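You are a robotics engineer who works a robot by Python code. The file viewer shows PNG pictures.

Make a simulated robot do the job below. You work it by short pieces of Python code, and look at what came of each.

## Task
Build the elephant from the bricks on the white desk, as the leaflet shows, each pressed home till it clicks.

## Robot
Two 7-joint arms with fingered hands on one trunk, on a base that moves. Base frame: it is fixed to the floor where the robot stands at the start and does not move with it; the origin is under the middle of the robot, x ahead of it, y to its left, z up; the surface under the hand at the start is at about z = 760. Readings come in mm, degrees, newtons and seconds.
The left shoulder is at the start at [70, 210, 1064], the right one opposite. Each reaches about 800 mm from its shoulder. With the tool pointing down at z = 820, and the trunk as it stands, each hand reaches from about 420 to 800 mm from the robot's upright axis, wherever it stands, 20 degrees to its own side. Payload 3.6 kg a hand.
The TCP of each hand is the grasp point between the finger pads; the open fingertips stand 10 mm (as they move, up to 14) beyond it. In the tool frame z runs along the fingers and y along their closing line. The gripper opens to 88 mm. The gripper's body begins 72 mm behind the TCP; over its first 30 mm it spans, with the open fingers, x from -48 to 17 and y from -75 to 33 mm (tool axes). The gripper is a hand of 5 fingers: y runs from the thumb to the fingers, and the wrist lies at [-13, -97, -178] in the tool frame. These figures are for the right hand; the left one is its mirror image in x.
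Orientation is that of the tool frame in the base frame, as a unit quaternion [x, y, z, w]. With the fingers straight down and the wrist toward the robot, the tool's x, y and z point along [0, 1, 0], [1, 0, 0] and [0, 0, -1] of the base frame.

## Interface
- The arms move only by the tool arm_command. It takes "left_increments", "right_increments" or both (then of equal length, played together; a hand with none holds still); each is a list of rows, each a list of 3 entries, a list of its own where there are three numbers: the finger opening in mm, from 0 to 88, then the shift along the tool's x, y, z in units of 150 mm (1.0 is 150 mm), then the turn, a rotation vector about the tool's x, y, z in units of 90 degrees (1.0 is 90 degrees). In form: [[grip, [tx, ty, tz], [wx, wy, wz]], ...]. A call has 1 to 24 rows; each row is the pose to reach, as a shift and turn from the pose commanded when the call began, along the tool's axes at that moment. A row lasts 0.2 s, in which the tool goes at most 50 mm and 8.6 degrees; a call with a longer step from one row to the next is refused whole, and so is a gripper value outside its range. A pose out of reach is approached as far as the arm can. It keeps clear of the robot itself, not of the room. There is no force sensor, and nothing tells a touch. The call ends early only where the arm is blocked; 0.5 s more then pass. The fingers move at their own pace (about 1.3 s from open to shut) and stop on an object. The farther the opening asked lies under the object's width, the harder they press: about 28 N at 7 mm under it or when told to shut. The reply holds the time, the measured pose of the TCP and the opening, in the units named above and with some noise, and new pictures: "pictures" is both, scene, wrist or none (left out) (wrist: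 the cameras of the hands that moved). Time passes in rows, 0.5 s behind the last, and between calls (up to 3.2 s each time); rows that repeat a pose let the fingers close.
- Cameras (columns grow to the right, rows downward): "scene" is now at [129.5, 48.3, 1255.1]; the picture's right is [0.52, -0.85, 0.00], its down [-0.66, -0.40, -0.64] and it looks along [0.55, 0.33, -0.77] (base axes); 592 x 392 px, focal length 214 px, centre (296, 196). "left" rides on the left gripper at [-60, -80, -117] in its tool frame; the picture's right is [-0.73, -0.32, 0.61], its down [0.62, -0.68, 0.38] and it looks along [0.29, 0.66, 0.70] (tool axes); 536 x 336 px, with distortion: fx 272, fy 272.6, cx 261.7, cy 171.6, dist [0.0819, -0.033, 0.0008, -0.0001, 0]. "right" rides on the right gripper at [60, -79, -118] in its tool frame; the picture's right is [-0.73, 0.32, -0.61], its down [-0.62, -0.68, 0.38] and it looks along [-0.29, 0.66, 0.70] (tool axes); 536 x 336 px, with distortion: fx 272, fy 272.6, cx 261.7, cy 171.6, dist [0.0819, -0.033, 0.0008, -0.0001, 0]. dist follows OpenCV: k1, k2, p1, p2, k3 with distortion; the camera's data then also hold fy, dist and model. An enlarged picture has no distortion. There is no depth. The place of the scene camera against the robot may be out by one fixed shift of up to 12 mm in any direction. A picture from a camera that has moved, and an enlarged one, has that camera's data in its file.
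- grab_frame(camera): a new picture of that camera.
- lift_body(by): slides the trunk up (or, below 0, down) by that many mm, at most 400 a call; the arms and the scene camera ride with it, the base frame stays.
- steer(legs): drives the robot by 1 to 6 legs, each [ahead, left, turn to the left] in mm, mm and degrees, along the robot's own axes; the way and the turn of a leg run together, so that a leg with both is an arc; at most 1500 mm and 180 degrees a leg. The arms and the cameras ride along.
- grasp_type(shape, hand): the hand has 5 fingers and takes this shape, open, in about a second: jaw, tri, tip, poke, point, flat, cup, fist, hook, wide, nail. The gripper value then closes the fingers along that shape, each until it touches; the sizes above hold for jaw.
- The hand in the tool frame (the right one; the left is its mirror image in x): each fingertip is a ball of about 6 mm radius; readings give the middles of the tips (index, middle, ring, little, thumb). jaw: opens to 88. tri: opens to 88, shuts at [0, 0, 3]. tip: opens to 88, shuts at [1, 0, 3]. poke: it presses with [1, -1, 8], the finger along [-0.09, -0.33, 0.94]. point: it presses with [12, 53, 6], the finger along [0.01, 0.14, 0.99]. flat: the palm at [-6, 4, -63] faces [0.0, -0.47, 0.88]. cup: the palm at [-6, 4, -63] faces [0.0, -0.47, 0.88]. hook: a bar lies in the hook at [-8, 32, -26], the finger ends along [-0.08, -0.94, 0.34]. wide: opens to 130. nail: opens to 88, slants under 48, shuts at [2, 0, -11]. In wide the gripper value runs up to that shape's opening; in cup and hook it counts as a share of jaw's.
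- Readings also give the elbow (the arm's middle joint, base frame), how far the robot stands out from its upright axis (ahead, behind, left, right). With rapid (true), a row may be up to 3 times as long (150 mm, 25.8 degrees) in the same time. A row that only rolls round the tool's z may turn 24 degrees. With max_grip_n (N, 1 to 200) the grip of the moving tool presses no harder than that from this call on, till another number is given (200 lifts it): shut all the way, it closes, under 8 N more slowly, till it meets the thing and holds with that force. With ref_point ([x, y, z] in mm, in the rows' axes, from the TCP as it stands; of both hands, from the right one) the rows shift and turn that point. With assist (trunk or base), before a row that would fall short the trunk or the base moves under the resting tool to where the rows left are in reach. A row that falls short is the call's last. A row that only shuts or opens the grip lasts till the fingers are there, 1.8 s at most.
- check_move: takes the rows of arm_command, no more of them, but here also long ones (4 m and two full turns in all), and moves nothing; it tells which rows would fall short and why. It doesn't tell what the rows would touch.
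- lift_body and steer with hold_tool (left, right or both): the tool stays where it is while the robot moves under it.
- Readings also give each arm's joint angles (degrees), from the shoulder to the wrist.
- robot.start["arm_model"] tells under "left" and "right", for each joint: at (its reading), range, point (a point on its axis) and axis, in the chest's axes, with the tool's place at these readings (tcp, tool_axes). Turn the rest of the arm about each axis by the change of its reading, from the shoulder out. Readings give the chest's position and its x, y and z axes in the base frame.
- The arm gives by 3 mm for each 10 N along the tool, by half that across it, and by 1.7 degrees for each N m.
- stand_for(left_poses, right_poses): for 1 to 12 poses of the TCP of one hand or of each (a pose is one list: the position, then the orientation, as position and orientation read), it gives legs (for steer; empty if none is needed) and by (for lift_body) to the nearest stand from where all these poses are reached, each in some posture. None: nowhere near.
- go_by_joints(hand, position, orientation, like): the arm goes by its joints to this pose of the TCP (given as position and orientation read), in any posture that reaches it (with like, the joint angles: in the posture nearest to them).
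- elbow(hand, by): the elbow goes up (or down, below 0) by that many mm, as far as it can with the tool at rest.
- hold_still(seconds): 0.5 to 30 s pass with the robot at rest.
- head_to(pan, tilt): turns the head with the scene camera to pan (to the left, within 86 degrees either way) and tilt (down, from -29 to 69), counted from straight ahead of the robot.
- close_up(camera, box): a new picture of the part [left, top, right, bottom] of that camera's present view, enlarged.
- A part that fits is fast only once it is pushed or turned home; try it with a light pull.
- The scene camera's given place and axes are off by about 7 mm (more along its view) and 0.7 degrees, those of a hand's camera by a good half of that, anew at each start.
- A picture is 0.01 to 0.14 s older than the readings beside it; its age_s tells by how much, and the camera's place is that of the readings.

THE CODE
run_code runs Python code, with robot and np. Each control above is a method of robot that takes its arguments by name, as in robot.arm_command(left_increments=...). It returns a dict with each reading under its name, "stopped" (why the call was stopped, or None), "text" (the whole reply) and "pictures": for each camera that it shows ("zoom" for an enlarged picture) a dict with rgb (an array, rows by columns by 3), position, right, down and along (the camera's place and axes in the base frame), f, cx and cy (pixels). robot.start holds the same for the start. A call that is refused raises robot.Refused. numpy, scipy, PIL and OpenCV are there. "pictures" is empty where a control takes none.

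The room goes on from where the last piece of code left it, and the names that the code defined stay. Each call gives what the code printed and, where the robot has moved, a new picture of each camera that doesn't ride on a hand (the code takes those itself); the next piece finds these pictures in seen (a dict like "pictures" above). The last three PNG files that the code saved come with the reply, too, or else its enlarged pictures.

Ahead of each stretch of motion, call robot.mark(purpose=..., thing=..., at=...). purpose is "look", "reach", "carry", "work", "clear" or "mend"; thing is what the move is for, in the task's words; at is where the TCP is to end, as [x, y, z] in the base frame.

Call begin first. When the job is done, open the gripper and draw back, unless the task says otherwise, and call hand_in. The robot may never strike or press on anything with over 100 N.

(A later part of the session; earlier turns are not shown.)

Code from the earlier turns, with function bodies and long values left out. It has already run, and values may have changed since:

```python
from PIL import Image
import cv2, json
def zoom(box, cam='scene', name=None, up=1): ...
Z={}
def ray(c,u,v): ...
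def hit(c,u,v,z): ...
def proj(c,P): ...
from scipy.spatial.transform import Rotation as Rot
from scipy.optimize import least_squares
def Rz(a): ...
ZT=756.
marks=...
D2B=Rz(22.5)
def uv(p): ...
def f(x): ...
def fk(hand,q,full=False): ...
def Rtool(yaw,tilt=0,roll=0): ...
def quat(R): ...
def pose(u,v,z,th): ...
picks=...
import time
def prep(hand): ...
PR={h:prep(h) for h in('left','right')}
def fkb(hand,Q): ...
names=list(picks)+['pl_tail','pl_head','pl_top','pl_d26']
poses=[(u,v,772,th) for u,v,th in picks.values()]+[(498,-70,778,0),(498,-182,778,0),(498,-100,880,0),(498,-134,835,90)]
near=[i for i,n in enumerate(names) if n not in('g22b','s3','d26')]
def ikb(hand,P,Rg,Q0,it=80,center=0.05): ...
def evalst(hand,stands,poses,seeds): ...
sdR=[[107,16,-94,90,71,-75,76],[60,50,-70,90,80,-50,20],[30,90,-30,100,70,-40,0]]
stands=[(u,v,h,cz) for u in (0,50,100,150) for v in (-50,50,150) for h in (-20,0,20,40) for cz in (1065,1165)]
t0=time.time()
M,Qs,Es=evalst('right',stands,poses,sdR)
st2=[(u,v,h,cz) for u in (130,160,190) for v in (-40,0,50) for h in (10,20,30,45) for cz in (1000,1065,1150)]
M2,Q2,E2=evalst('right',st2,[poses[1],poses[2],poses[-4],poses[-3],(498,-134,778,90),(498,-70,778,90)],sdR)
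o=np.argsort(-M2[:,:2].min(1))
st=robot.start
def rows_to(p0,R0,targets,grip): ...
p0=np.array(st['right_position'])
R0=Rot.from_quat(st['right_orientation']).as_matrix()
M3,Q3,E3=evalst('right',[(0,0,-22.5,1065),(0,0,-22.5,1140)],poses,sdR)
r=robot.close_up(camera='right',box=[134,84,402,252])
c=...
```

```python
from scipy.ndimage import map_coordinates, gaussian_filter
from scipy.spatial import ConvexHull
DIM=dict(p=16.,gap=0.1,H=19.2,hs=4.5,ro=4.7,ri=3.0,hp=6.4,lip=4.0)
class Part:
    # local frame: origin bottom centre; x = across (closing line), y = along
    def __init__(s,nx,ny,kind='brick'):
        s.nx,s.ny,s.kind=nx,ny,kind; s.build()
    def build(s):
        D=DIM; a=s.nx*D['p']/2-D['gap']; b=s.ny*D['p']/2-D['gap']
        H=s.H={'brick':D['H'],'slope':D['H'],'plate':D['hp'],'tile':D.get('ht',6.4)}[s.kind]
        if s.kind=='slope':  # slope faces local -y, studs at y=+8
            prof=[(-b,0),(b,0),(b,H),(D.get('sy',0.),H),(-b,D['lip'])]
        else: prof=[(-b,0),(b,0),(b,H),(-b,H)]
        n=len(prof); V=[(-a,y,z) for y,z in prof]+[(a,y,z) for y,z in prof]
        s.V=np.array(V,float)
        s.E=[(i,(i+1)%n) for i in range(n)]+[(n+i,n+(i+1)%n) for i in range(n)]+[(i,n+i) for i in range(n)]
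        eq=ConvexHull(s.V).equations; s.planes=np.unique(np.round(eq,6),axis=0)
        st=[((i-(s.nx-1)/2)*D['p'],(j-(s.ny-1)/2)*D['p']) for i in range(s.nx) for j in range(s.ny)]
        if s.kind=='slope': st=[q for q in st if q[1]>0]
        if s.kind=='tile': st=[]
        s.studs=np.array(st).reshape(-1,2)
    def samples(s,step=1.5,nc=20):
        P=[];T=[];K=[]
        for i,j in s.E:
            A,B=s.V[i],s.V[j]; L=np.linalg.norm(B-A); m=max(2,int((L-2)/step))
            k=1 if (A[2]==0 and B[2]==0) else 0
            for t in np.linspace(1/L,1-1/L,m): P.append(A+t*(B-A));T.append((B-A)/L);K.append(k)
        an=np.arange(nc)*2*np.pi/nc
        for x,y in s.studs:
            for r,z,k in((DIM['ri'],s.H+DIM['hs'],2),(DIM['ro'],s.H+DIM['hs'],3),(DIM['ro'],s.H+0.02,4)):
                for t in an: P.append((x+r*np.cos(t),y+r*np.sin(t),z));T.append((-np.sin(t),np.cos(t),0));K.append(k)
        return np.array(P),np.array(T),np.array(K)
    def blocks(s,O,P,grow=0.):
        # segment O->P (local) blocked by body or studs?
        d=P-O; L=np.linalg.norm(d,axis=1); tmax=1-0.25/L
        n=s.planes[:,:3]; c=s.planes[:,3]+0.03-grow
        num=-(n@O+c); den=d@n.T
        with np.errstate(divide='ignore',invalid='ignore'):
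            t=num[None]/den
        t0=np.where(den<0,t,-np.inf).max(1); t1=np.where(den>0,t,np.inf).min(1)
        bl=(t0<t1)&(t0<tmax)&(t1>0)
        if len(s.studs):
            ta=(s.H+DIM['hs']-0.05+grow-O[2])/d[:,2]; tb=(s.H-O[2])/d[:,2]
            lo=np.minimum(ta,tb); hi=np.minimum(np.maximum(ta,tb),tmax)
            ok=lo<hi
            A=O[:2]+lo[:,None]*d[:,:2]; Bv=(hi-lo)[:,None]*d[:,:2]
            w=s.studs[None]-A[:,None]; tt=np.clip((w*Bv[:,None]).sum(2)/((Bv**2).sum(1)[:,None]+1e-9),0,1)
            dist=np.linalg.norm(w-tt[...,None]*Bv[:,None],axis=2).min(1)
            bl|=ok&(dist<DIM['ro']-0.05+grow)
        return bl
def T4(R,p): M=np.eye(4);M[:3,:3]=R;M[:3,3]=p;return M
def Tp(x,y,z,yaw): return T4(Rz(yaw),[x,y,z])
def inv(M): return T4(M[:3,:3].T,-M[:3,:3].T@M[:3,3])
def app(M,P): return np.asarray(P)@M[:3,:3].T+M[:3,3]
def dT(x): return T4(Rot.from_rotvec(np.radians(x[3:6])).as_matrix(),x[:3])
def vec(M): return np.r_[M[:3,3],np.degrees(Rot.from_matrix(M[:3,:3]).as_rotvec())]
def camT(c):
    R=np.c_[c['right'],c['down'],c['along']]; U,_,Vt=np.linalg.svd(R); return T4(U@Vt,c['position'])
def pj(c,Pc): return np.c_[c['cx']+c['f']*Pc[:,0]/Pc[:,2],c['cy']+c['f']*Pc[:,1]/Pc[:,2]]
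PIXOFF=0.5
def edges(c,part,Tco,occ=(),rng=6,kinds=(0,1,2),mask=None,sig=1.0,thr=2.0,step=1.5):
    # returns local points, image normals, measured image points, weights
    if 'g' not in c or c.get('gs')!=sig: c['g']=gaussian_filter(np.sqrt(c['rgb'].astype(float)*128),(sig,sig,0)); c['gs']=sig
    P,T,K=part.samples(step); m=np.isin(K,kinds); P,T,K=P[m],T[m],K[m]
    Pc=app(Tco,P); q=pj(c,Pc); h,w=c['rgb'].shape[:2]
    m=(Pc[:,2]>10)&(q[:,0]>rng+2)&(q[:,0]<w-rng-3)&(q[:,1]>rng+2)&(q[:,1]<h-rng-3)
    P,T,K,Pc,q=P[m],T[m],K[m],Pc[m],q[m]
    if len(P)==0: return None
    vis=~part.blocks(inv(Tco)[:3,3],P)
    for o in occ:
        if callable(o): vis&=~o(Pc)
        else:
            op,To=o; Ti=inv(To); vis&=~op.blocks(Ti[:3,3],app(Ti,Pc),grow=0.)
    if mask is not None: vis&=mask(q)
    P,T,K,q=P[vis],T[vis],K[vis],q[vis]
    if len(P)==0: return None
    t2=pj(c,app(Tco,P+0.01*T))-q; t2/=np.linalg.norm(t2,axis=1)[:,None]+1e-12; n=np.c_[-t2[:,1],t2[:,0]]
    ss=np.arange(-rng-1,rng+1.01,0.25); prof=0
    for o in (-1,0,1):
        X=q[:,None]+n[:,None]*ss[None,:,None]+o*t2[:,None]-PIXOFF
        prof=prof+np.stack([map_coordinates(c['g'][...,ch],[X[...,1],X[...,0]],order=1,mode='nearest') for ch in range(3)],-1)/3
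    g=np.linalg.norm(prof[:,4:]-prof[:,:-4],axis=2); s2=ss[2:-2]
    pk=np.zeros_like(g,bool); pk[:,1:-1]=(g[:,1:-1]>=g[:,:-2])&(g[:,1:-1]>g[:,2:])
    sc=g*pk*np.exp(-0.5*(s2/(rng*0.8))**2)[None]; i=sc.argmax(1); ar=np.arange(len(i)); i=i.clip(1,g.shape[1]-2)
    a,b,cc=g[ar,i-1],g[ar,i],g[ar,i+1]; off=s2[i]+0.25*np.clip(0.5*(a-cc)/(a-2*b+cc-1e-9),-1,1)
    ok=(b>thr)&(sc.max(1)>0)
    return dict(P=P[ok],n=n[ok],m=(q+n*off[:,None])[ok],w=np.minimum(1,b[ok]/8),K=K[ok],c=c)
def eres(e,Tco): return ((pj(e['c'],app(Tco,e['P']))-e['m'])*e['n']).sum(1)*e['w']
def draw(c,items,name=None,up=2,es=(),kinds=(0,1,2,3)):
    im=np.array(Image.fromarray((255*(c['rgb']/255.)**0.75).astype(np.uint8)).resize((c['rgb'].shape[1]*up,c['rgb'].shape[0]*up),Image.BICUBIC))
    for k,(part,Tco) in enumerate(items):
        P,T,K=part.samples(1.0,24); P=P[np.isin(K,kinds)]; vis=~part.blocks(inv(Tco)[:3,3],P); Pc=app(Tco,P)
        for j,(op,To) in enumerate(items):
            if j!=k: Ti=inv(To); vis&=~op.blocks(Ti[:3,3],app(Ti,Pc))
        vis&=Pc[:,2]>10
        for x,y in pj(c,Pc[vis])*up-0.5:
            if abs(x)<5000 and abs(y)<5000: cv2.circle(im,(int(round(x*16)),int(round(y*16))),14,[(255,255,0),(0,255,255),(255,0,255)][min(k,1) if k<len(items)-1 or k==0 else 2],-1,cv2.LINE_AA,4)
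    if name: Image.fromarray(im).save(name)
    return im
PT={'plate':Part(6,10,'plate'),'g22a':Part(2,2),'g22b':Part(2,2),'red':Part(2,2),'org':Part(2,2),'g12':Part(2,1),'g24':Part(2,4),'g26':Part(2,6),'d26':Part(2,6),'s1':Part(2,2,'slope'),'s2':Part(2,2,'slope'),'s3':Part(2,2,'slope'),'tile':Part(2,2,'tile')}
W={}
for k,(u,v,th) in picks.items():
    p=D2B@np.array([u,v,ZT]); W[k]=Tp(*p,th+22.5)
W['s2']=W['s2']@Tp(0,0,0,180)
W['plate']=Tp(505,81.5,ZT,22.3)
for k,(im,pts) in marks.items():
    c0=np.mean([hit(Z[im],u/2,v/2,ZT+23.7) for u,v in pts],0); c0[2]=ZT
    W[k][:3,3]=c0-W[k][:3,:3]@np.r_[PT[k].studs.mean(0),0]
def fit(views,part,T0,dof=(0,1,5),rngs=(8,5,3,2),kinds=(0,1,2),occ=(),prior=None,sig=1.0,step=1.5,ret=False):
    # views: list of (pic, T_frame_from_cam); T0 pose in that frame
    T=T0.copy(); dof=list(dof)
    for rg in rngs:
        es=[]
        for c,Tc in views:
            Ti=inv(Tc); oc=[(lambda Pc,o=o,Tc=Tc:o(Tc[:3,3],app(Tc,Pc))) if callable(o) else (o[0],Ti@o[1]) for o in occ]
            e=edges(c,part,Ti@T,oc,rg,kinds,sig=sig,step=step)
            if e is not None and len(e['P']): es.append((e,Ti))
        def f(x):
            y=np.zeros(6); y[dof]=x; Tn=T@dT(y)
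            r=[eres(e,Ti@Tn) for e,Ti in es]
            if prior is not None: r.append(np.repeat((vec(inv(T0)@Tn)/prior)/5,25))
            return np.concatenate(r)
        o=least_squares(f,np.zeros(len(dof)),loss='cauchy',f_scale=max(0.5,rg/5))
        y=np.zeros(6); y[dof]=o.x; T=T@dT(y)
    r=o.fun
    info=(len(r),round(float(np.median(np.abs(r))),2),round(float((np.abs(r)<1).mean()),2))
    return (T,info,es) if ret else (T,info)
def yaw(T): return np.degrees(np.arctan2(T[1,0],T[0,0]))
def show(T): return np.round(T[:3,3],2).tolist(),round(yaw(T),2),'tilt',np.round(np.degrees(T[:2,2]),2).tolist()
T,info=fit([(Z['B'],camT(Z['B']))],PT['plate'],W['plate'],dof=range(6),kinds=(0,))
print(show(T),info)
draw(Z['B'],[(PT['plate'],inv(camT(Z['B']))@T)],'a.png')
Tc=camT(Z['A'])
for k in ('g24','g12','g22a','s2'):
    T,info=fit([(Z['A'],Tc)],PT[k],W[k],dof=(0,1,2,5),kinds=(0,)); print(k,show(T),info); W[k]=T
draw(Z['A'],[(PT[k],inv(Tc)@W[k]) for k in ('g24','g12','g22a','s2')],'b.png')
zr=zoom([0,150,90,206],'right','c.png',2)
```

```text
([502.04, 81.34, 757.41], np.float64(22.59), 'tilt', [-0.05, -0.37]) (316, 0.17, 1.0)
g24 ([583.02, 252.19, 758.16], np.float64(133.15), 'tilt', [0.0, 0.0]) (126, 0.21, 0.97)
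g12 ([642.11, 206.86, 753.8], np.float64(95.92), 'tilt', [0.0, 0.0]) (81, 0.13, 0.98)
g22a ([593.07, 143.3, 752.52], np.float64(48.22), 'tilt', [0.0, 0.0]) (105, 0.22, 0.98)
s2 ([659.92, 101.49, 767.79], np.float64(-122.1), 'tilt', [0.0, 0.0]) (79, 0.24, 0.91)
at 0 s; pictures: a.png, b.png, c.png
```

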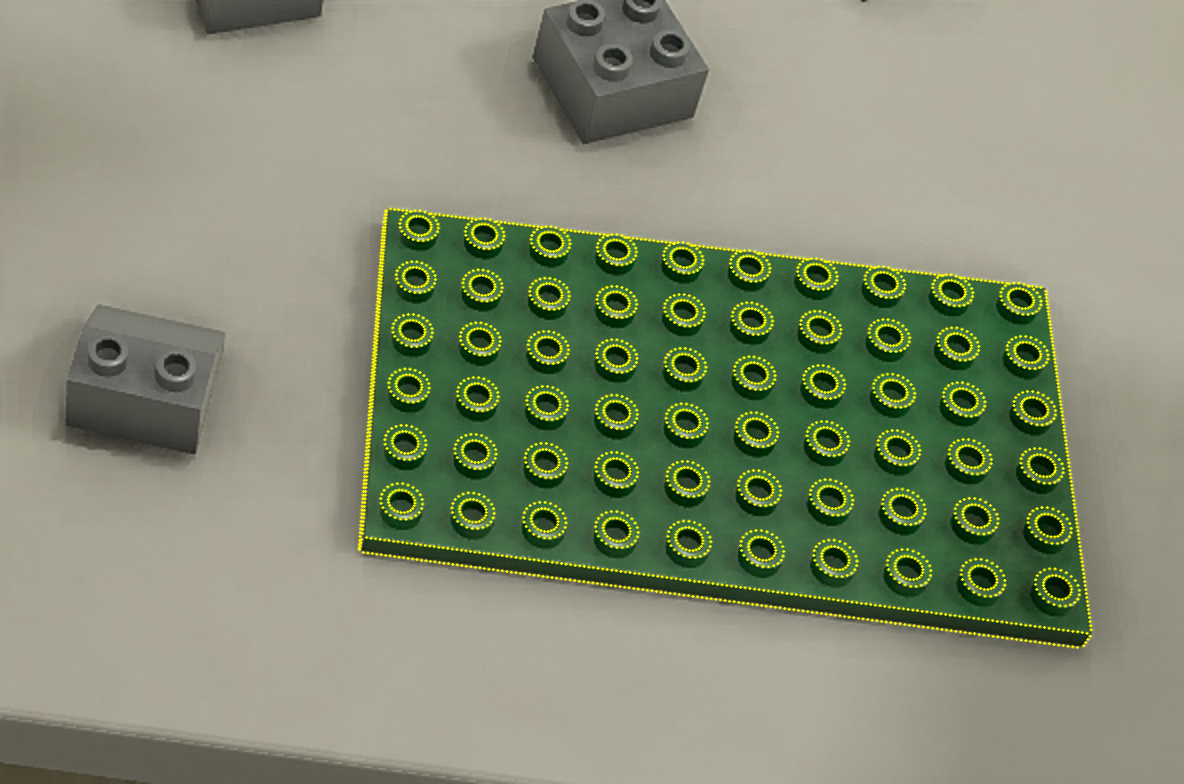

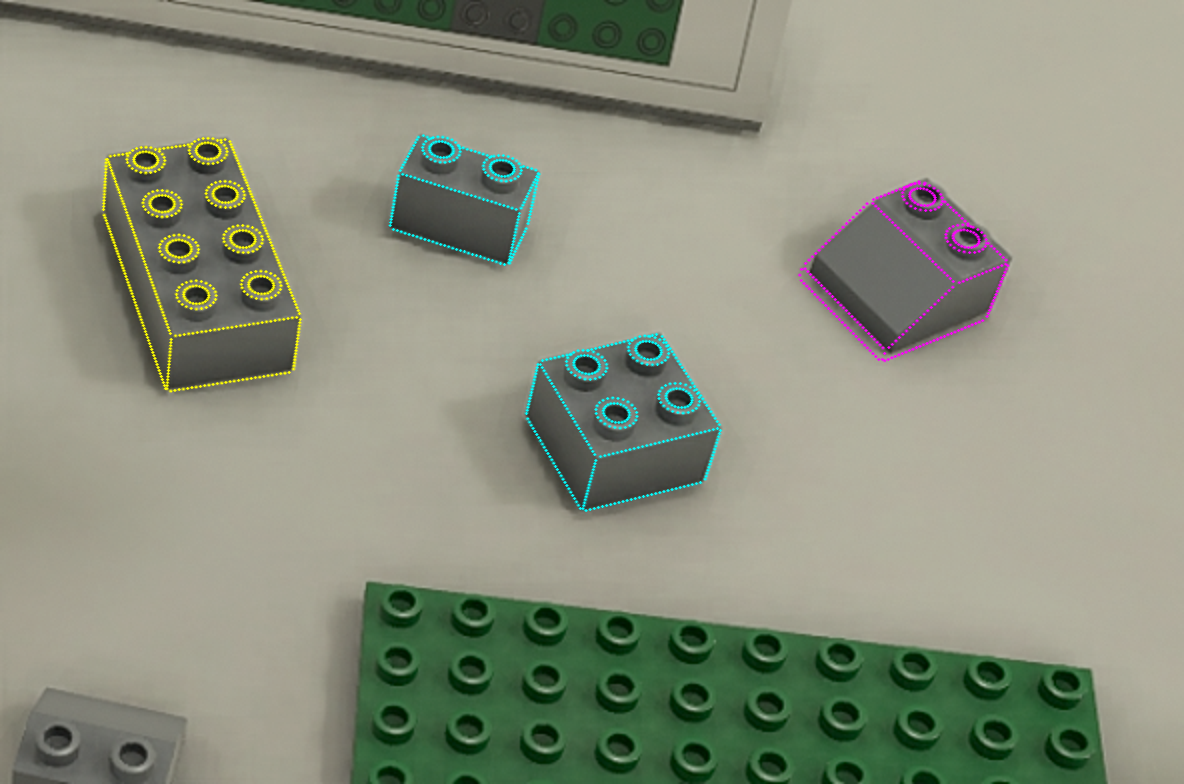

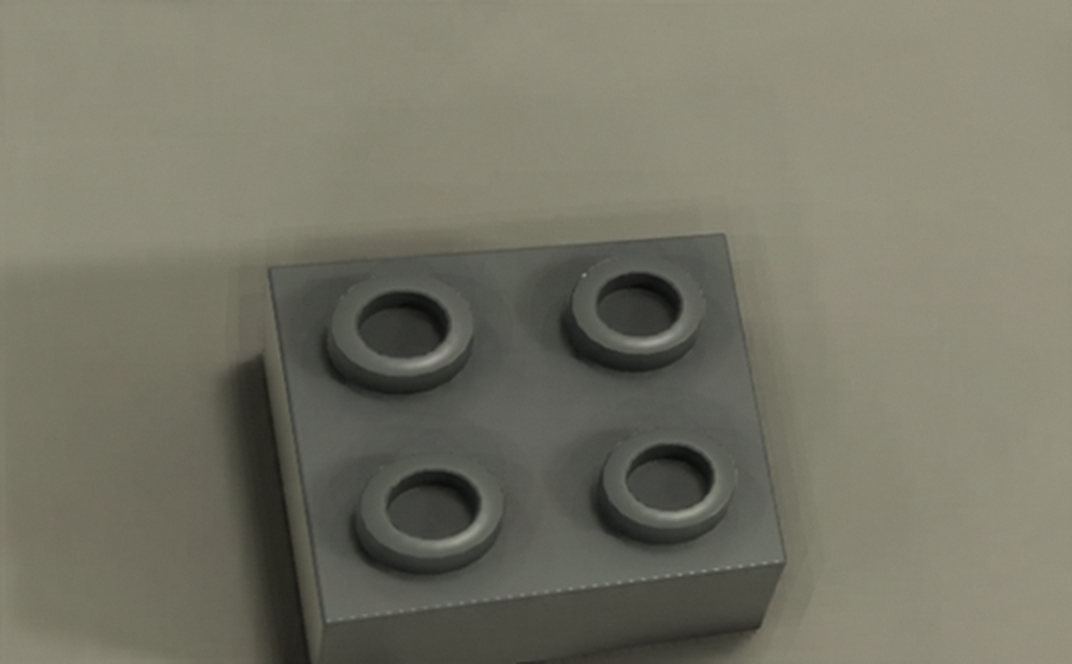

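```python
DIM.update(ht=6.4,sy=0.,hs=4.0,lip=4.5,ri=2.9)
def _samples(s,step=1.5,nc=20):
    key=(step,nc,tuple(DIM.values()))
    if getattr(s,'_k',None) is None: s._k={}
    if key in s._k: return s._k[key]
    s.build()
    if not hasattr(s,'L0'): s.L0=[np.linalg.norm(s.V[i]-s.V[j]) for i,j in s.E]
    P=[];T=[];K=[]
    for (i,j),L0 in zip(s.E,s.L0):
        A,B=s.V[i],s.V[j]; L=np.linalg.norm(B-A); m=max(2,int((L0-2)/step))
        k=1 if (A[2]==0 and B[2]==0) else 0
        for t in np.linspace(1/L0,1-1/L0,m): P.append(A+t*(B-A));T.append((B-A)/L);K.append(k)
    an=np.arange(nc)*2*np.pi/nc
    for x,y in s.studs:
        for r,z,k in((DIM['ri'],s.H+DIM['hs'],2),(DIM['ro']-0.15,s.H+DIM['hs']-0.03,3),(DIM['ro'],s.H+0.02,4)):
            for t in an: P.append((x+r*np.cos(t),y+r*np.sin(t),z));T.append((-np.sin(t),np.cos(t),0));K.append(k)
    s._k[key]=(np.array(P),np.array(T),np.array(K)); return s._k[key]
Part.samples=_samples
def rebuild():
    for p in PT.values(): p.build()
rebuild()
def edges(c,part,Tco,occ=(),rng=6,kinds=(0,1,2),mask=None,sig=1.0,thr=2.0,step=1.5):
    if 'g' not in c or c.get('gs')!=sig: c['g']=gaussian_filter(c['rgb'].astype(float),(sig,sig,0)); c['gs']=sig
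    P,T,K=part.samples(step); I=np.arange(len(P))
    Pc=app(Tco,P); q=pj(c,Pc); h,w=c['rgb'].shape[:2]
    m=np.isin(K,kinds)&(Pc[:,2]>10)&(q[:,0]>rng+2)&(q[:,0]<w-rng-3)&(q[:,1]>rng+2)&(q[:,1]<h-rng-3)
    P,T,K,Pc,q,I=P[m],T[m],K[m],Pc[m],q[m],I[m]
    if len(P)==0: return None
    vis=~part.blocks(inv(Tco)[:3,3],P)
    for o in occ:
        if callable(o): vis&=~o(Pc)
        else:
            op,To=o; Ti=inv(To); vis&=~op.blocks(Ti[:3,3],app(Ti,Pc),grow=0.)
    if mask is not None: vis&=mask(q)
    P,T,K,q,I=P[vis],T[vis],K[vis],q[vis],I[vis]
    if len(P)==0: return None
    t2=pj(c,app(Tco,P+0.01*T))-q; t2/=np.linalg.norm(t2,axis=1)[:,None]+1e-12; n=np.c_[-t2[:,1],t2[:,0]]
    ss=np.arange(-rng-1,rng+1.01,0.25); prof=0
    for o in (-1,0,1):
        X=q[:,None]+n[:,None]*ss[None,:,None]+o*t2[:,None]-PIXOFF
        prof=prof+np.stack([map_coordinates(c['g'][...,ch],[X[...,1],X[...,0]],order=1,mode='nearest') for ch in range(3)],-1)/3
    g=np.linalg.norm(prof[:,4:]-prof[:,:-4],axis=2); s2=ss[2:-2]
    pk=np.zeros_like(g,bool); pk[:,1:-1]=(g[:,1:-1]>=g[:,:-2])&(g[:,1:-1]>g[:,2:])
    sc=g*pk*np.exp(-0.5*(s2/(rng*0.8))**2)[None]; i=sc.argmax(1); ar=np.arange(len(i)); i=i.clip(1,g.shape[1]-2)
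    a,b,cc=g[ar,i-1],g[ar,i],g[ar,i+1]; off=s2[i]+0.25*np.clip(0.5*(a-cc)/(a-2*b+cc-1e-9),-1,1)
    ok=(b>thr)&(sc.max(1)>0)
    return dict(P=P[ok],n=n[ok],m=(q+n*off[:,None])[ok],w=np.minimum(1,b[ok]/8),K=K[ok],I=I[ok],c=c)
CAL={'scene':np.eye(4),'right':np.eye(4),'left':np.eye(4)}
SZ={'scene':(592,392),'right':(536,336),'left':(536,336)}
def fullcam(cam): return robot.grab_frame(camera=cam)['pictures'][cam]
def boxfor(cam,full,pts,pad=4,minz=6.0):
    Tc=camT(full)@CAL[cam]; Pc=app(inv(Tc),pts)
    if (Pc[:,2]<10).any(): return None
    xn=Pc[:,:2]/Pc[:,2:]
    q=xn*full['f']+[full['cx'],full['cy']]
    w,h=SZ[cam]; lo=q.min(0)-pad; hi=q.max(0)+pad; lo=np.maximum(lo,0); hi=np.minimum(hi,[w,h])
    if (hi-lo).min()<8: return None
    ce=(lo+hi)/2; bw=max(hi[0]-lo[0],(hi[1]-lo[1])*w/h,w/minz); bw=min(bw,w); bh=bw*h/w
    x0=np.clip(ce[0]-bw/2,0,w-bw); y0=np.clip(ce[1]-bh/2,0,h-bh)
    return [int(x0),int(y0),int(min(w,np.ceil(x0+bw))),int(min(h,np.ceil(y0+bh)))]
def shot(cam,pts,full=None,**k):
    full=full or fullcam(cam); b=boxfor(cam,full,pts,**k)
    if b is None: return None
    z=zoom(b,cam); z['cam']=cam; return z
def corners(k,T=None):
    V=PT[k].V; T=W[k] if T is None else T
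    return app(T,np.r_[V,V+[0,0,4]])
def CT(c): return camT(c)@CAL[c['cam']]
for k in W: W[k][2,3]=ZT
for k,(im,pts) in marks.items():
    c0=np.mean([hit(Z[im],u/2,v/2,ZT+23.2) for u,v in pts],0); c0[2]=ZT
    W[k][:3,3]=c0-W[k][:3,:3]@np.r_[PT[k].studs.mean(0),0]
W['tile'][:2,3]=[492.1,418.]
OBS=[]
F={c:fullcam(c) for c in SZ}
for k in W:
    z=shot('scene',corners(k),F['scene']); 
    T,info=fit([(z,CT(z))],PT[k],W[k],kinds=(0,2),rngs=(6,4,2)); W[k]=T; OBS.append((z,k)); print(k,show(T),info)
ims=[]
for cam,ks in (('right',['g22a','s2','g12','s3','g22b','plate']),('left',['g22a','g12','g24','red','org','tile','g26','plate'])):
    for k in ks:
        z=shot(cam,corners(k),F[cam],pad=10); OBS.append((z,k))
        ims.append(cv2.resize(draw(z,[(PT[k],inv(CT(z))@W[k])],up=1),(402,252)))
ims+= [np.zeros_like(ims[0])]*(16-len(ims))
Image.fromarray(np.vstack([np.hstack(ims[i*4:i*4+4]) for i in range(4)])).save('a.png')
```

```text
g22a ([589.93, 142.46, 756.0], np.float64(48.2), 'tilt', [0.0, 0.0]) (189, 0.26, 0.98)
g22b ([960.1, 178.36, 756.0], np.float64(86.15), 'tilt', [0.0, 0.0]) (178, 0.32, 0.97)
s3 ([848.89, 126.92, 756.0], np.float64(129.56), 'tilt', [0.0, 0.0]) (122, 0.34, 0.87)
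s2 ([675.6, 101.95, 756.0], np.float64(-122.05), 'tilt', [0.0, 0.0]) (151, 0.39, 0.95)
s1 ([442.58, 200.8, 756.0], np.float64(106.13), 'tilt', [0.0, 0.0]) (162, 0.2, 0.94)
g24 ([585.55, 253.2, 756.0], np.float64(133.37), 'tilt', [0.0, 0.0]) (291, 0.33, 0.93)
g12 ([639.97, 206.08, 756.0], np.float64(95.84), 'tilt', [0.0, 0.0]) (121, 0.21, 0.99)
red ([561.5, 359.24, 756.0], np.float64(49.85), 'tilt', [0.0, 0.0]) (181, 0.27, 0.92)
org ([474.69, 304.76, 756.0], np.float64(78.16), 'tilt', [0.0, 0.0]) (181, 0.22, 0.99)
g26 ([366.92, 373.54, 756.0], np.float64(52.73), 'tilt', [0.0, 0.0]) (407, 0.32, 0.99)
tile ([491.91, 418.03, 756.0], np.float64(101.09), 'tilt', [0.0, 0.0]) (81, 0.14, 0.98)
d26 ([455.9, 502.56, 756.0], np.float64(144.12), 'tilt', [0.0, 0.0]) (384, 0.29, 0.85)
plate ([503.29, 81.11, 756.0], np.float64(22.42), 'tilt', [0.0, 0.0]) (1520, 0.34, 0.96)
at 0 s; pictures: a.png
```

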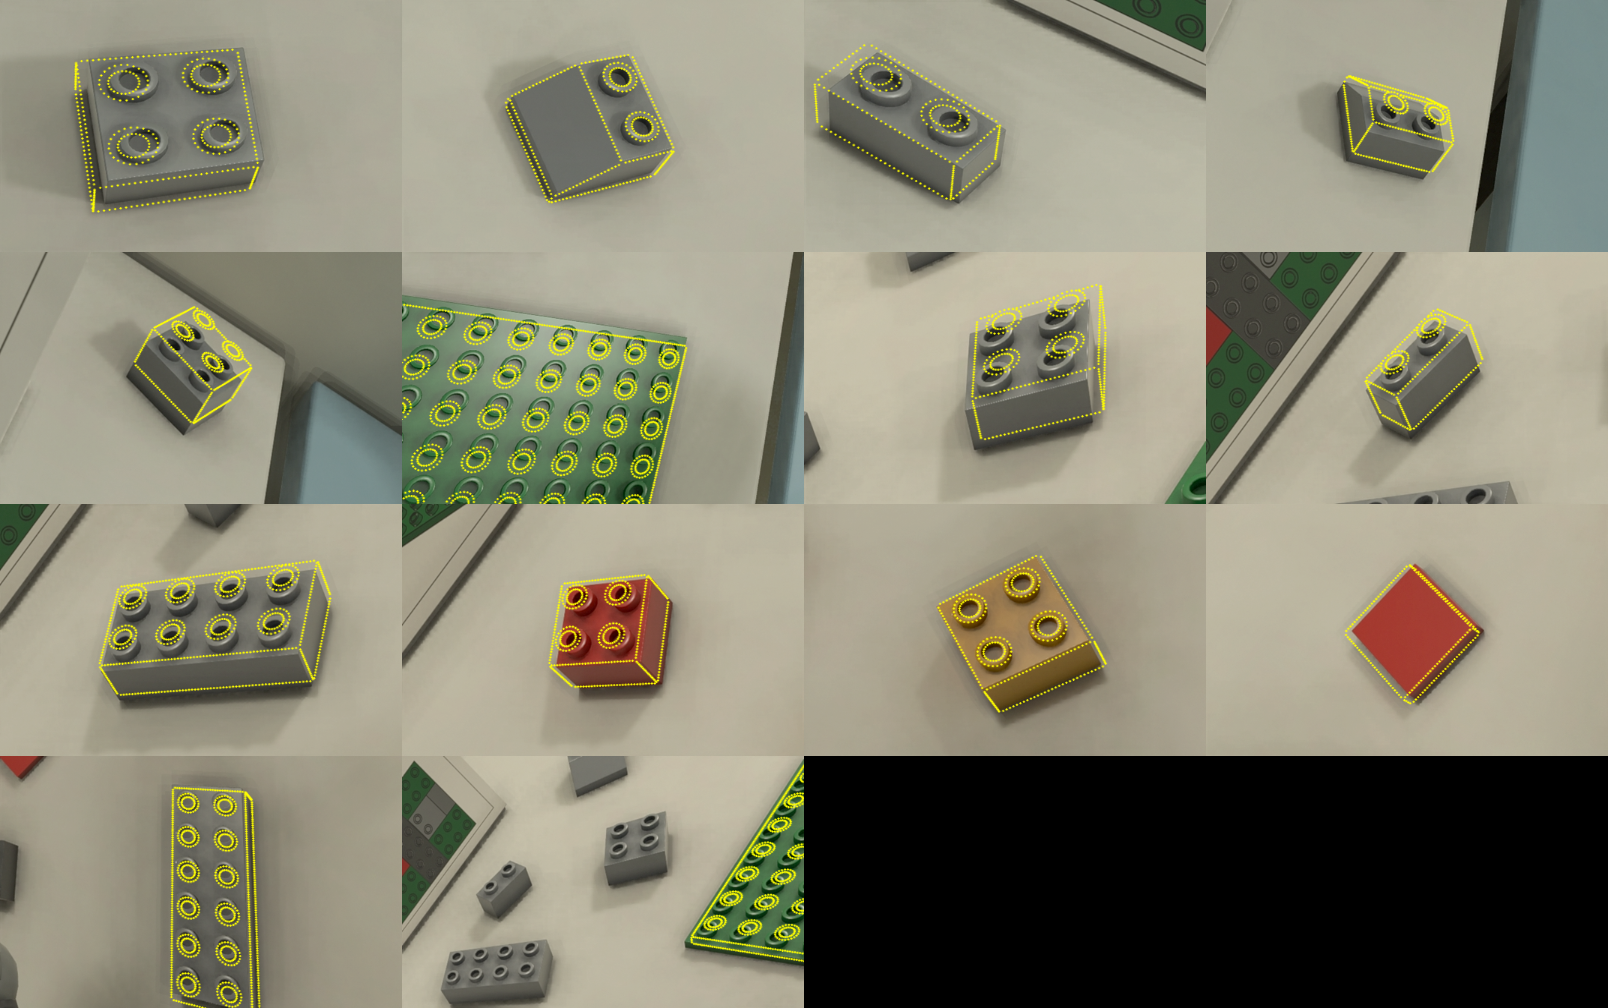

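```python
def coarse(c,part,Tco,R=30,occ=(),kinds=(0,1,2),step=2):
    g=gaussian_filter(c['rgb'].astype(float),(1.5,1.5,0)); gy,gx=np.gradient(g,axis=(0,1))
    P,T,K=part.samples(1.5); m=np.isin(K,kinds); P,T=P[m],T[m]
    vis=~part.blocks(inv(Tco)[:3,3],P); Pc=app(Tco,P)
    for o in occ:
        if callable(o): vis&=~o(Pc)
        else: Ti=inv(o[1]); vis&=~o[0].blocks(Ti[:3,3],app(Ti,Pc))
    P,T=P[vis],T[vis]
    q=pj(c,app(Tco,P)); t2=pj(c,app(Tco,P+0.01*T))-q; t2/=np.linalg.norm(t2,axis=1)[:,None]+1e-12; n=np.c_[-t2[:,1],t2[:,0]]
    h,w=g.shape[:2]; m=(q[:,0]>0)&(q[:,0]<w)&(q[:,1]>0)&(q[:,1]<h); q,n=q[m],n[m]; Pm=P[m]
    best=(-1,0,0)
    for dx in range(-R,R+1,step):
        for dy in range(-R,R+1,step):
            x=np.clip((q[:,0]+dx).astype(int),0,w-1); y=np.clip((q[:,1]+dy).astype(int),0,h-1)
            v=np.minimum(np.linalg.norm(gx[y,x]*n[:,:1]+gy[y,x]*n[:,1:],axis=1),8).mean()
            if v>best[0]: best=(v,dx,dy)
    zc=app(Tco,Pm)[:,2].mean()
    return T4(np.eye(3),[best[1]*zc/c['f'],best[2]*zc/c['f'],0])@Tco,best
TCO=[]
for z,k in OBS:
    Tco=inv(CT(z))@W[k]
    if z['cam']!='scene':
        Tco,b=coarse(z,PT[k],Tco,R=24)
    Tco,info=fit([(z,np.eye(4))],PT[k],Tco,dof=range(6),kinds=(0,2),rngs=(6,4,3,2),prior=np.array([5,5,5,1,1,1.]))
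    TCO.append(Tco)
DK=['gap','H','hs','ri','hp','lip','ht','sy']
def bundle(OBS,TCO,keys,cams,dk=DK,rng=3,kinds=(0,2),pri=None):
    global ZT
    ES=[]
    for (z,k),Tco in zip(OBS,TCO):
        e=edges(z,PT[k],Tco,(),rng,kinds); P0=PT[k].samples()[0][e['I']]; J=[]
        for d in dk:
            DIM[d]+=0.1; J.append((PT[k].samples()[0][e['I']]-P0)/0.1); DIM[d]-=0.1
        PT[k].build(); e['J']=np.array(J); e['P0']=P0; e['sc']=1/np.sqrt(max(1,len(P0)/200)); ES.append(e)
    n1=6*len(cams); n2=n1+3*len(keys)
    def unpack(x):
        C={c:dT(x[6*i:6*i+6]) for i,c in enumerate(cams)}
        Wn={k:Tp(x[n1+3*i],x[n1+3*i+1],x[n2],x[n1+3*i+2]) for i,k in enumerate(keys)}
        return C,Wn,x[n2+1:]
    def f(x):
        C,Wn,dd=unpack(x); r=[]
        for (z,k),e in zip(OBS,ES):
            e['P']=e['P0']+np.tensordot(dd,e['J'],1) if len(dk) else e['P0']
            r.append(eres(e,inv(camT(z)@C[z['cam']])@Wn[k])*e['sc'])
        for i,c in enumerate(cams):
            r.append(np.repeat(x[6*i:6*i+6]/(np.array([7,7,9,.5,.5,.5]) if c=='scene' else np.array([2.5,2.5,3,.3,.3,.3]))/3,9))
        r.append(dd/3)
        return np.concatenate(r)
    x0=np.concatenate([vec(CAL[c]) for c in cams]+[[W[k][0,3],W[k][1,3],yaw(W[k])] for k in keys]+[[ZT],np.zeros(len(dk))])
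    o=least_squares(f,x0,loss='soft_l1',f_scale=0.7)
    C,Wn,dd=unpack(o.x); CAL.update(C); W.update(Wn); ZT=o.x[n2]
    f(o.x)
    print([ (z['cam'][0],k,round(float(np.median(np.abs(eres(e,inv(CT(z))@W[k])))),2)) for (z,k),e in zip(OBS,ES)])
    for d,v in zip(dk,dd): DIM[d]=round(DIM[d]+v,3)
    rebuild()
    print(ZT,DIM,{c:np.round(vec(CAL[c]),2).tolist() for c in cams})
bundle(OBS,TCO,list(W),['scene','right','left'])
TCO=[inv(CT(z))@W[k] for z,k in OBS]
bundle(OBS,TCO,list(W),['scene','right','left'])
for k in W: print(k,show(W[k]))
ims=[cv2.resize(draw(z,[(PT[k],inv(CT(z))@W[k])],up=1),(402,252)) for z,k in OBS[11:27]]
Image.fromarray(np.vstack([np.hstack(ims[i*4:i*4+4]) for i in range(4)])).save('a.png')
```

```text
[('s', 'g22a', 0.18), ('s', 'g22b', 0.23), ('s', 's3', 0.26), ('s', 's2', 0.15), ('s', 's1', 0.19), ('s', 'g24', 0.28), ('s', 'g12', 0.25), ('s', 'red', 0.31), ('s', 'org', 0.36), ('s', 'g26', 0.25), ('s', 'tile', 0.26), ('s', 'd26', 0.3), ('s', 'plate', 0.15), ('r', 'g22a', 0.5), ('r', 's2', 0.26), ('r', 'g12', 0.15), ('r', 's3', 0.24), ('r', 'g22b', 0.19), ('r', 'plate', 0.75), ('l', 'g22a', 0.2), ('l', 'g12', 0.27), ('l', 'g24', 0.19), ('l', 'red', 0.25), ('l', 'org', 0.39), ('l', 'tile', 0.21), ('l', 'g26', 1.69), ('l', 'plate', 0.18)]
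754.563524227823 {'p': 16.0, 'gap': np.float64(0.3), 'H': np.float64(17.971), 'hs': np.float64(4.19), 'ro': 4.7, 'ri': np.float64(2.958), 'hp': np.float64(5.169), 'lip': np.float64(5.806), 'ht': np.float64(5.027), 'sy': np.float64(-0.057)} {'scene': [-0.0, -5.97, 9.41, -0.5, 0.41, -0.32], 'right': [1.08, -1.02, -3.01, 0.03, 0.46, -0.13], 'left': [2.47, 0.74, 1.38, 0.59, -0.1, -0.37]}
[('s', 'g22a', 0.17), ('s', 'g22b', 0.23), ('s', 's3', 0.25), ('s', 's2', 0.23), ('s', 's1', 0.18), ('s', 'g24', 0.27), ('s', 'g12', 0.16), ('s', 'red', 0.29), ('s', 'org', 0.18), ('s', 'g26', 0.18), ('s', 'tile', 0.08), ('s', 'd26', 0.31), ('s', 'plate', 0.15), ('r', 'g22a', 0.5), ('r', 's2', 0.19), ('r', 'g12', 0.17), ('r', 's3', 0.19), ('r', 'g22b', 0.17), ('r', 'plate', 0.56), ('l', 'g22a', 0.2), ('l', 'g12', 0.24), ('l', 'g24', 0.17), ('l', 'red', 0.18), ('l', 'org', 0.29), ('l', 'tile', 0.22), ('l', 'g26', 0.31), ('l', 'plate', 0.16)]
753.2829693008832 {'p': 16.0, 'gap': np.float64(0.296), 'H': np.float64(17.874), 'hs': np.float64(4.212), 'ro': 4.7, 'ri': np.float64(2.96), 'hp': np.float64(5.159), 'lip': np.float64(5.873), 'ht': np.float64(4.949), 'sy': np.float64(-0.117)} {'scene': [-0.15, -5.53, 9.77, -0.53, 0.33, -0.26], 'right': [0.46, -0.8, -2.57, -0.01, 0.34, -0.09], 'left': [2.11, 0.18, 0.8, 0.34, -0.12, -0.25]}
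g22a ([594.11, 142.13, 753.28], np.float64(48.28), 'tilt', [0.0, 0.0])
g22b ([958.89, 177.13, 753.28], np.float64(86.27), 'tilt', [0.0, 0.0])
s3 ([849.97, 126.25, 753.28], np.float64(129.76), 'tilt', [0.0, 0.0])
s2 ([679.52, 101.53, 753.28], np.float64(-120.96), 'tilt', [0.0, 0.0])
s1 ([447.68, 200.0, 753.28], np.float64(105.92), 'tilt', [0.0, 0.0])
g24 ([588.68, 251.61, 753.28], np.float64(133.5), 'tilt', [0.0, 0.0])
g12 ([642.98, 205.01, 753.28], np.float64(96.21), 'tilt', [0.0, 0.0])
red ([563.91, 356.05, 753.28], np.float64(50.17), 'tilt', [0.0, 0.0])
org ([478.78, 302.75, 753.28], np.float64(78.36), 'tilt', [0.0, 0.0])
g26 ([371.69, 370.77, 753.28], np.float64(53.02), 'tilt', [0.0, 0.0])
tile ([495.1, 414.16, 753.28], np.float64(101.19), 'tilt', [0.0, 0.0])
d26 ([458.83, 497.0, 753.28], np.float64(144.11), 'tilt', [0.0, 0.0])
plate ([508.7, 81.09, 753.28], np.float64(22.7), 'tilt', [0.0, 0.0])
at 0 s; pictures: a.png
```

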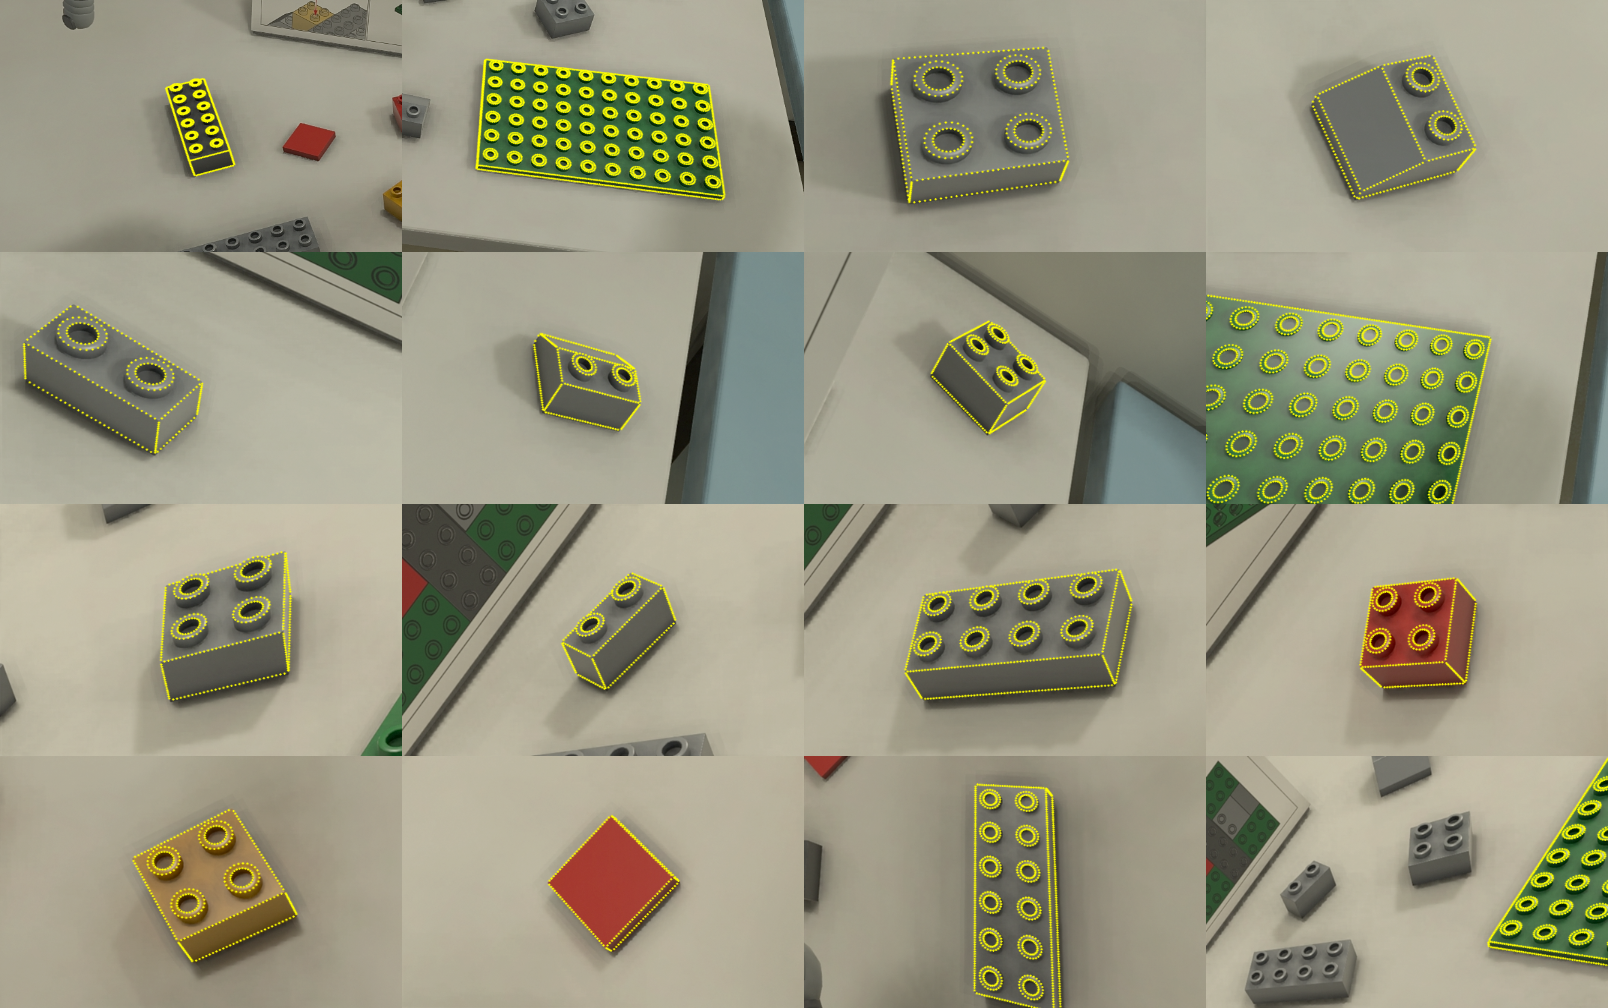

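```python
ST=dict(robot.start)
def upd(r):
    for k,v in r.items():
        if k not in('pictures','text'): ST[k]=v
    return r
def chestT():
    return T4(np.array(ST['chest axes']).T,ST['chest position'])
def toolT(): return T4(Rot.from_quat(ST['right_orientation']).as_matrix(),ST['right_position'])
def ik1(T,seed,Tch=None,center=0.05):
    Tl=inv(chestT() if Tch is None else Tch)@T
    Q,err,marg,pts=ikb('right',Tl[None,:3,3],Tl[None,:3,:3],np.array([seed],float),it=80,center=center)
    return Q[0],err[0],marg[0]
def TT(p,yw): return T4(Rtool(yw),p)
Th=TT(D2B@np.array([560,-110,900]),48.3)
q0=np.array(ST['right_joint angles'])
for sd in sdR+[[90,5,-90,70,70,-50,20]]:
  for cen in (0.05,0):
    q1,err,mg=ik1(Th,sd,center=cen); print(np.round(q1),round(err,2),round(mg))
Qp=q0+np.linspace(0,1,11)[:,None]*(q1-q0)
p,R,pts,axs=fkb('right',Qp); Tch=chestT()
for i in range(11):
    print(uv(app(Tch,p[i])),'cam',uv(app(Tch,p[i]+R[i]@[60,-79,-118])),'fing',uv(app(Tch,p[i]+R[i]@[0,55,5])),'elbow',uv(app(Tch,pts[i,3])))
```

```text
[ 101.    8. -104.   79.   87.  -47.   28.] 0.0 31
[ 95.   9. -95.  79.  80. -53.  27.] 0.0 28
[ 101.    8. -104.   79.   87.  -47.   28.] 0.0 31
[ 83.   9. -77.  79.  67. -65.  23.] 0.0 16
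[ 101.    8. -104.   79.   87.  -47.   28.] 0.0 31
[ 69.   3. -57.  79.  52. -79.  14.] 0.0 2
[ 101.    8. -104.   79.   87.  -47.   28.] 0.0 31
[ 91.  10. -89.  79.  75. -57.  26.] 0.0 24
[ 529. -200.  989.] cam [ 479. -114. 1107.] fing [ 580. -221.  984.] elbow [ 230. -383. 1154.]
[ 514. -115.  979.] cam [ 485.  -95. 1129.] fing [ 562. -134.  958.] elbow [ 234. -381. 1146.]
[ 504.  -43. 1006.] cam [ 501.  -95. 1151.] fing [543. -54. 969.] elbow [ 238. -379. 1138.]
[ 511.    2. 1056.] cam [ 524. -113. 1159.] fing [ 537.    4. 1007.] elbow [ 242. -377. 1129.]
[ 539.   12. 1105.] cam [ 544. -137. 1144.] fing [ 551.   33. 1056.] elbow [ 245. -374. 1121.]
[ 581.   -7. 1133.] cam [ 553. -157. 1109.] fing [ 583.   32. 1094.] elbow [ 248. -372. 1113.]
[ 623.  -44. 1127.] cam [ 546. -163. 1067.] fing [ 624.    7. 1106.] elbow [ 251. -369. 1104.]
[ 651.  -83. 1085.] cam [ 525. -154. 1031.] fing [ 659.  -28. 1084.] elbow [ 254. -367. 1096.]
[ 650. -110. 1020.] cam [ 498. -133. 1011.] fing [ 675.  -61. 1031.] elbow [ 256. -364. 1087.]
[ 619. -119.  952.] cam [ 476. -110. 1009.] fing [659. -82. 961.] elbow [ 258. -361. 1078.]
[ 560. -110.  900.] cam [ 463.  -90. 1018.] fing [610. -86. 895.] elbow [ 260. -358. 1070.]
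at 0 s; pictures: none, as the robot has not moved
```

```python
robot.mark(purpose='reach',thing='grey 2x2 brick',at=[594,142,768])
r=upd(robot.grasp_type(shape='tri',hand='right')); print(r['text'])
Th=TT(np.array([580,128,865.]),48.3)
q1,err,mg=ik1(Th,[101,8,-104,79,87,-47,28]); print(q1,err,mg)
r=upd(robot.go_by_joints(hand='right',position=Th[:3,3].tolist(),orientation=quat(Th[:3,:3]),like=q1.tolist())); print(r['text'])
CMD=Th.copy()
c=fullcam('right'); Image.fromarray(c['rgb']).resize((1072,672),Image.LANCZOS).save('a.png')
print(vec(inv(CMD)@toolT()))
```

```text
time: 0.9
left_position: [387.9, 395.3, 1002.6]
left_orientation: [0.706, 0.708, -0.001, 0.0]
left_finger_gap: 88.0
left_shape: jaw
left_fingertips: [[-5.0, 48.5, 2.1], [9.1, 51.2, 2.7], [23.6, 50.0, -0.4], [36.1, 47.7, -16.7], [-0.5, -50.4, 1.7]]
left_joint angles: [27.4, 130.1, -26.4, 127.6, 109.2, -39.5, 22.0]
left_elbow: [5.5, 452.0, 1243.2]
right_position: [568.2, 18.9, 986.8]
right_orientation: [0.707, 0.708, -0.001, 0.001]
right_finger_gap: 86.2
right_shape: tri
right_fingertips: [[6.7, 49.3, 2.1], [-7.0, 50.0, 2.4], [-20.9, -5.8, -42.1], [-30.5, -7.8, -47.3], [-0.4, -49.9, 1.1]]
right_joint angles: [107.4, 16.0, -93.9, 89.8, -109.0, 80.9, -104.0]
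right_elbow: [358.5, -268.8, 1154.7]
trunk travel left (down, up): [-600.0, 340.0]
robot x, y, heading: [-0.1, 0.1, 0.2]
stands out: [632.0, 267.0, 528.0, 326.0]
chest position: [2.0, 2.8, 1065.0]
chest axes: [[1.0, 0.0, -0.0021], [0.0, 1.0, -0.0013], [0.0021, 0.0013, 1.0]]
head pan, tilt: [31.3, 50.1]
[  94.3995573     4.05618924 -101.22936928   70.18205329   84.0072191
  -46.33053385   23.24116735] 2.9785827913186644e-13 27.05618924366394
time: 5.3
left_position: [387.9, 395.3, 1002.7]
left_orientation: [0.706, 0.708, -0.001, 0.0]
left_finger_gap: 88.0
left_shape: jaw
left_fingertips: [[-5.0, 48.5, 2.1], [9.1, 51.2, 2.7], [23.6, 50.0, -0.4], [36.1, 47.7, -16.7], [-0.5, -50.4, 1.7]]
left_joint angles: [27.6, 130.2, -26.1, 127.4, 109.6, -39.8, 21.8]
left_elbow: [5.0, 451.5, 1242.3]
right_position: [579.9, 127.8, 864.6]
right_orientation: [0.355, 0.935, 0.0, -0.001]
right_finger_gap: 86.2
right_shape: tri
right_fingertips: [[6.7, 49.3, 2.1], [-7.0, 50.0, 2.4], [-21.0, -5.8, -45.8], [-29.4, -7.2, -52.2], [-0.4, -49.9, 1.1]]
right_joint angles: [92.5, 4.8, -97.3, 71.1, 80.9, -49.2, 23.2]
right_elbow: [380.8, -209.2, 1072.8]
trunk travel left (down, up): [-600.0, 340.0]
robot x, y, heading: [-0.1, 0.1, 0.2]
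stands out: [634.0, 267.0, 528.0, 272.0]
chest position: [2.8, 1.3, 1062.4]
chest axes: [[1.0, 0.0, -0.0023], [0.0, 1.0, -0.0016], [0.0023, 0.0016, 1.0]]
head pan, tilt: [31.3, 50.1]
[-0.05838225 -0.21585067  0.4         0.04078062  0.10707418 -0.11854941]
at 5 s; pictures: scene, a.png
```

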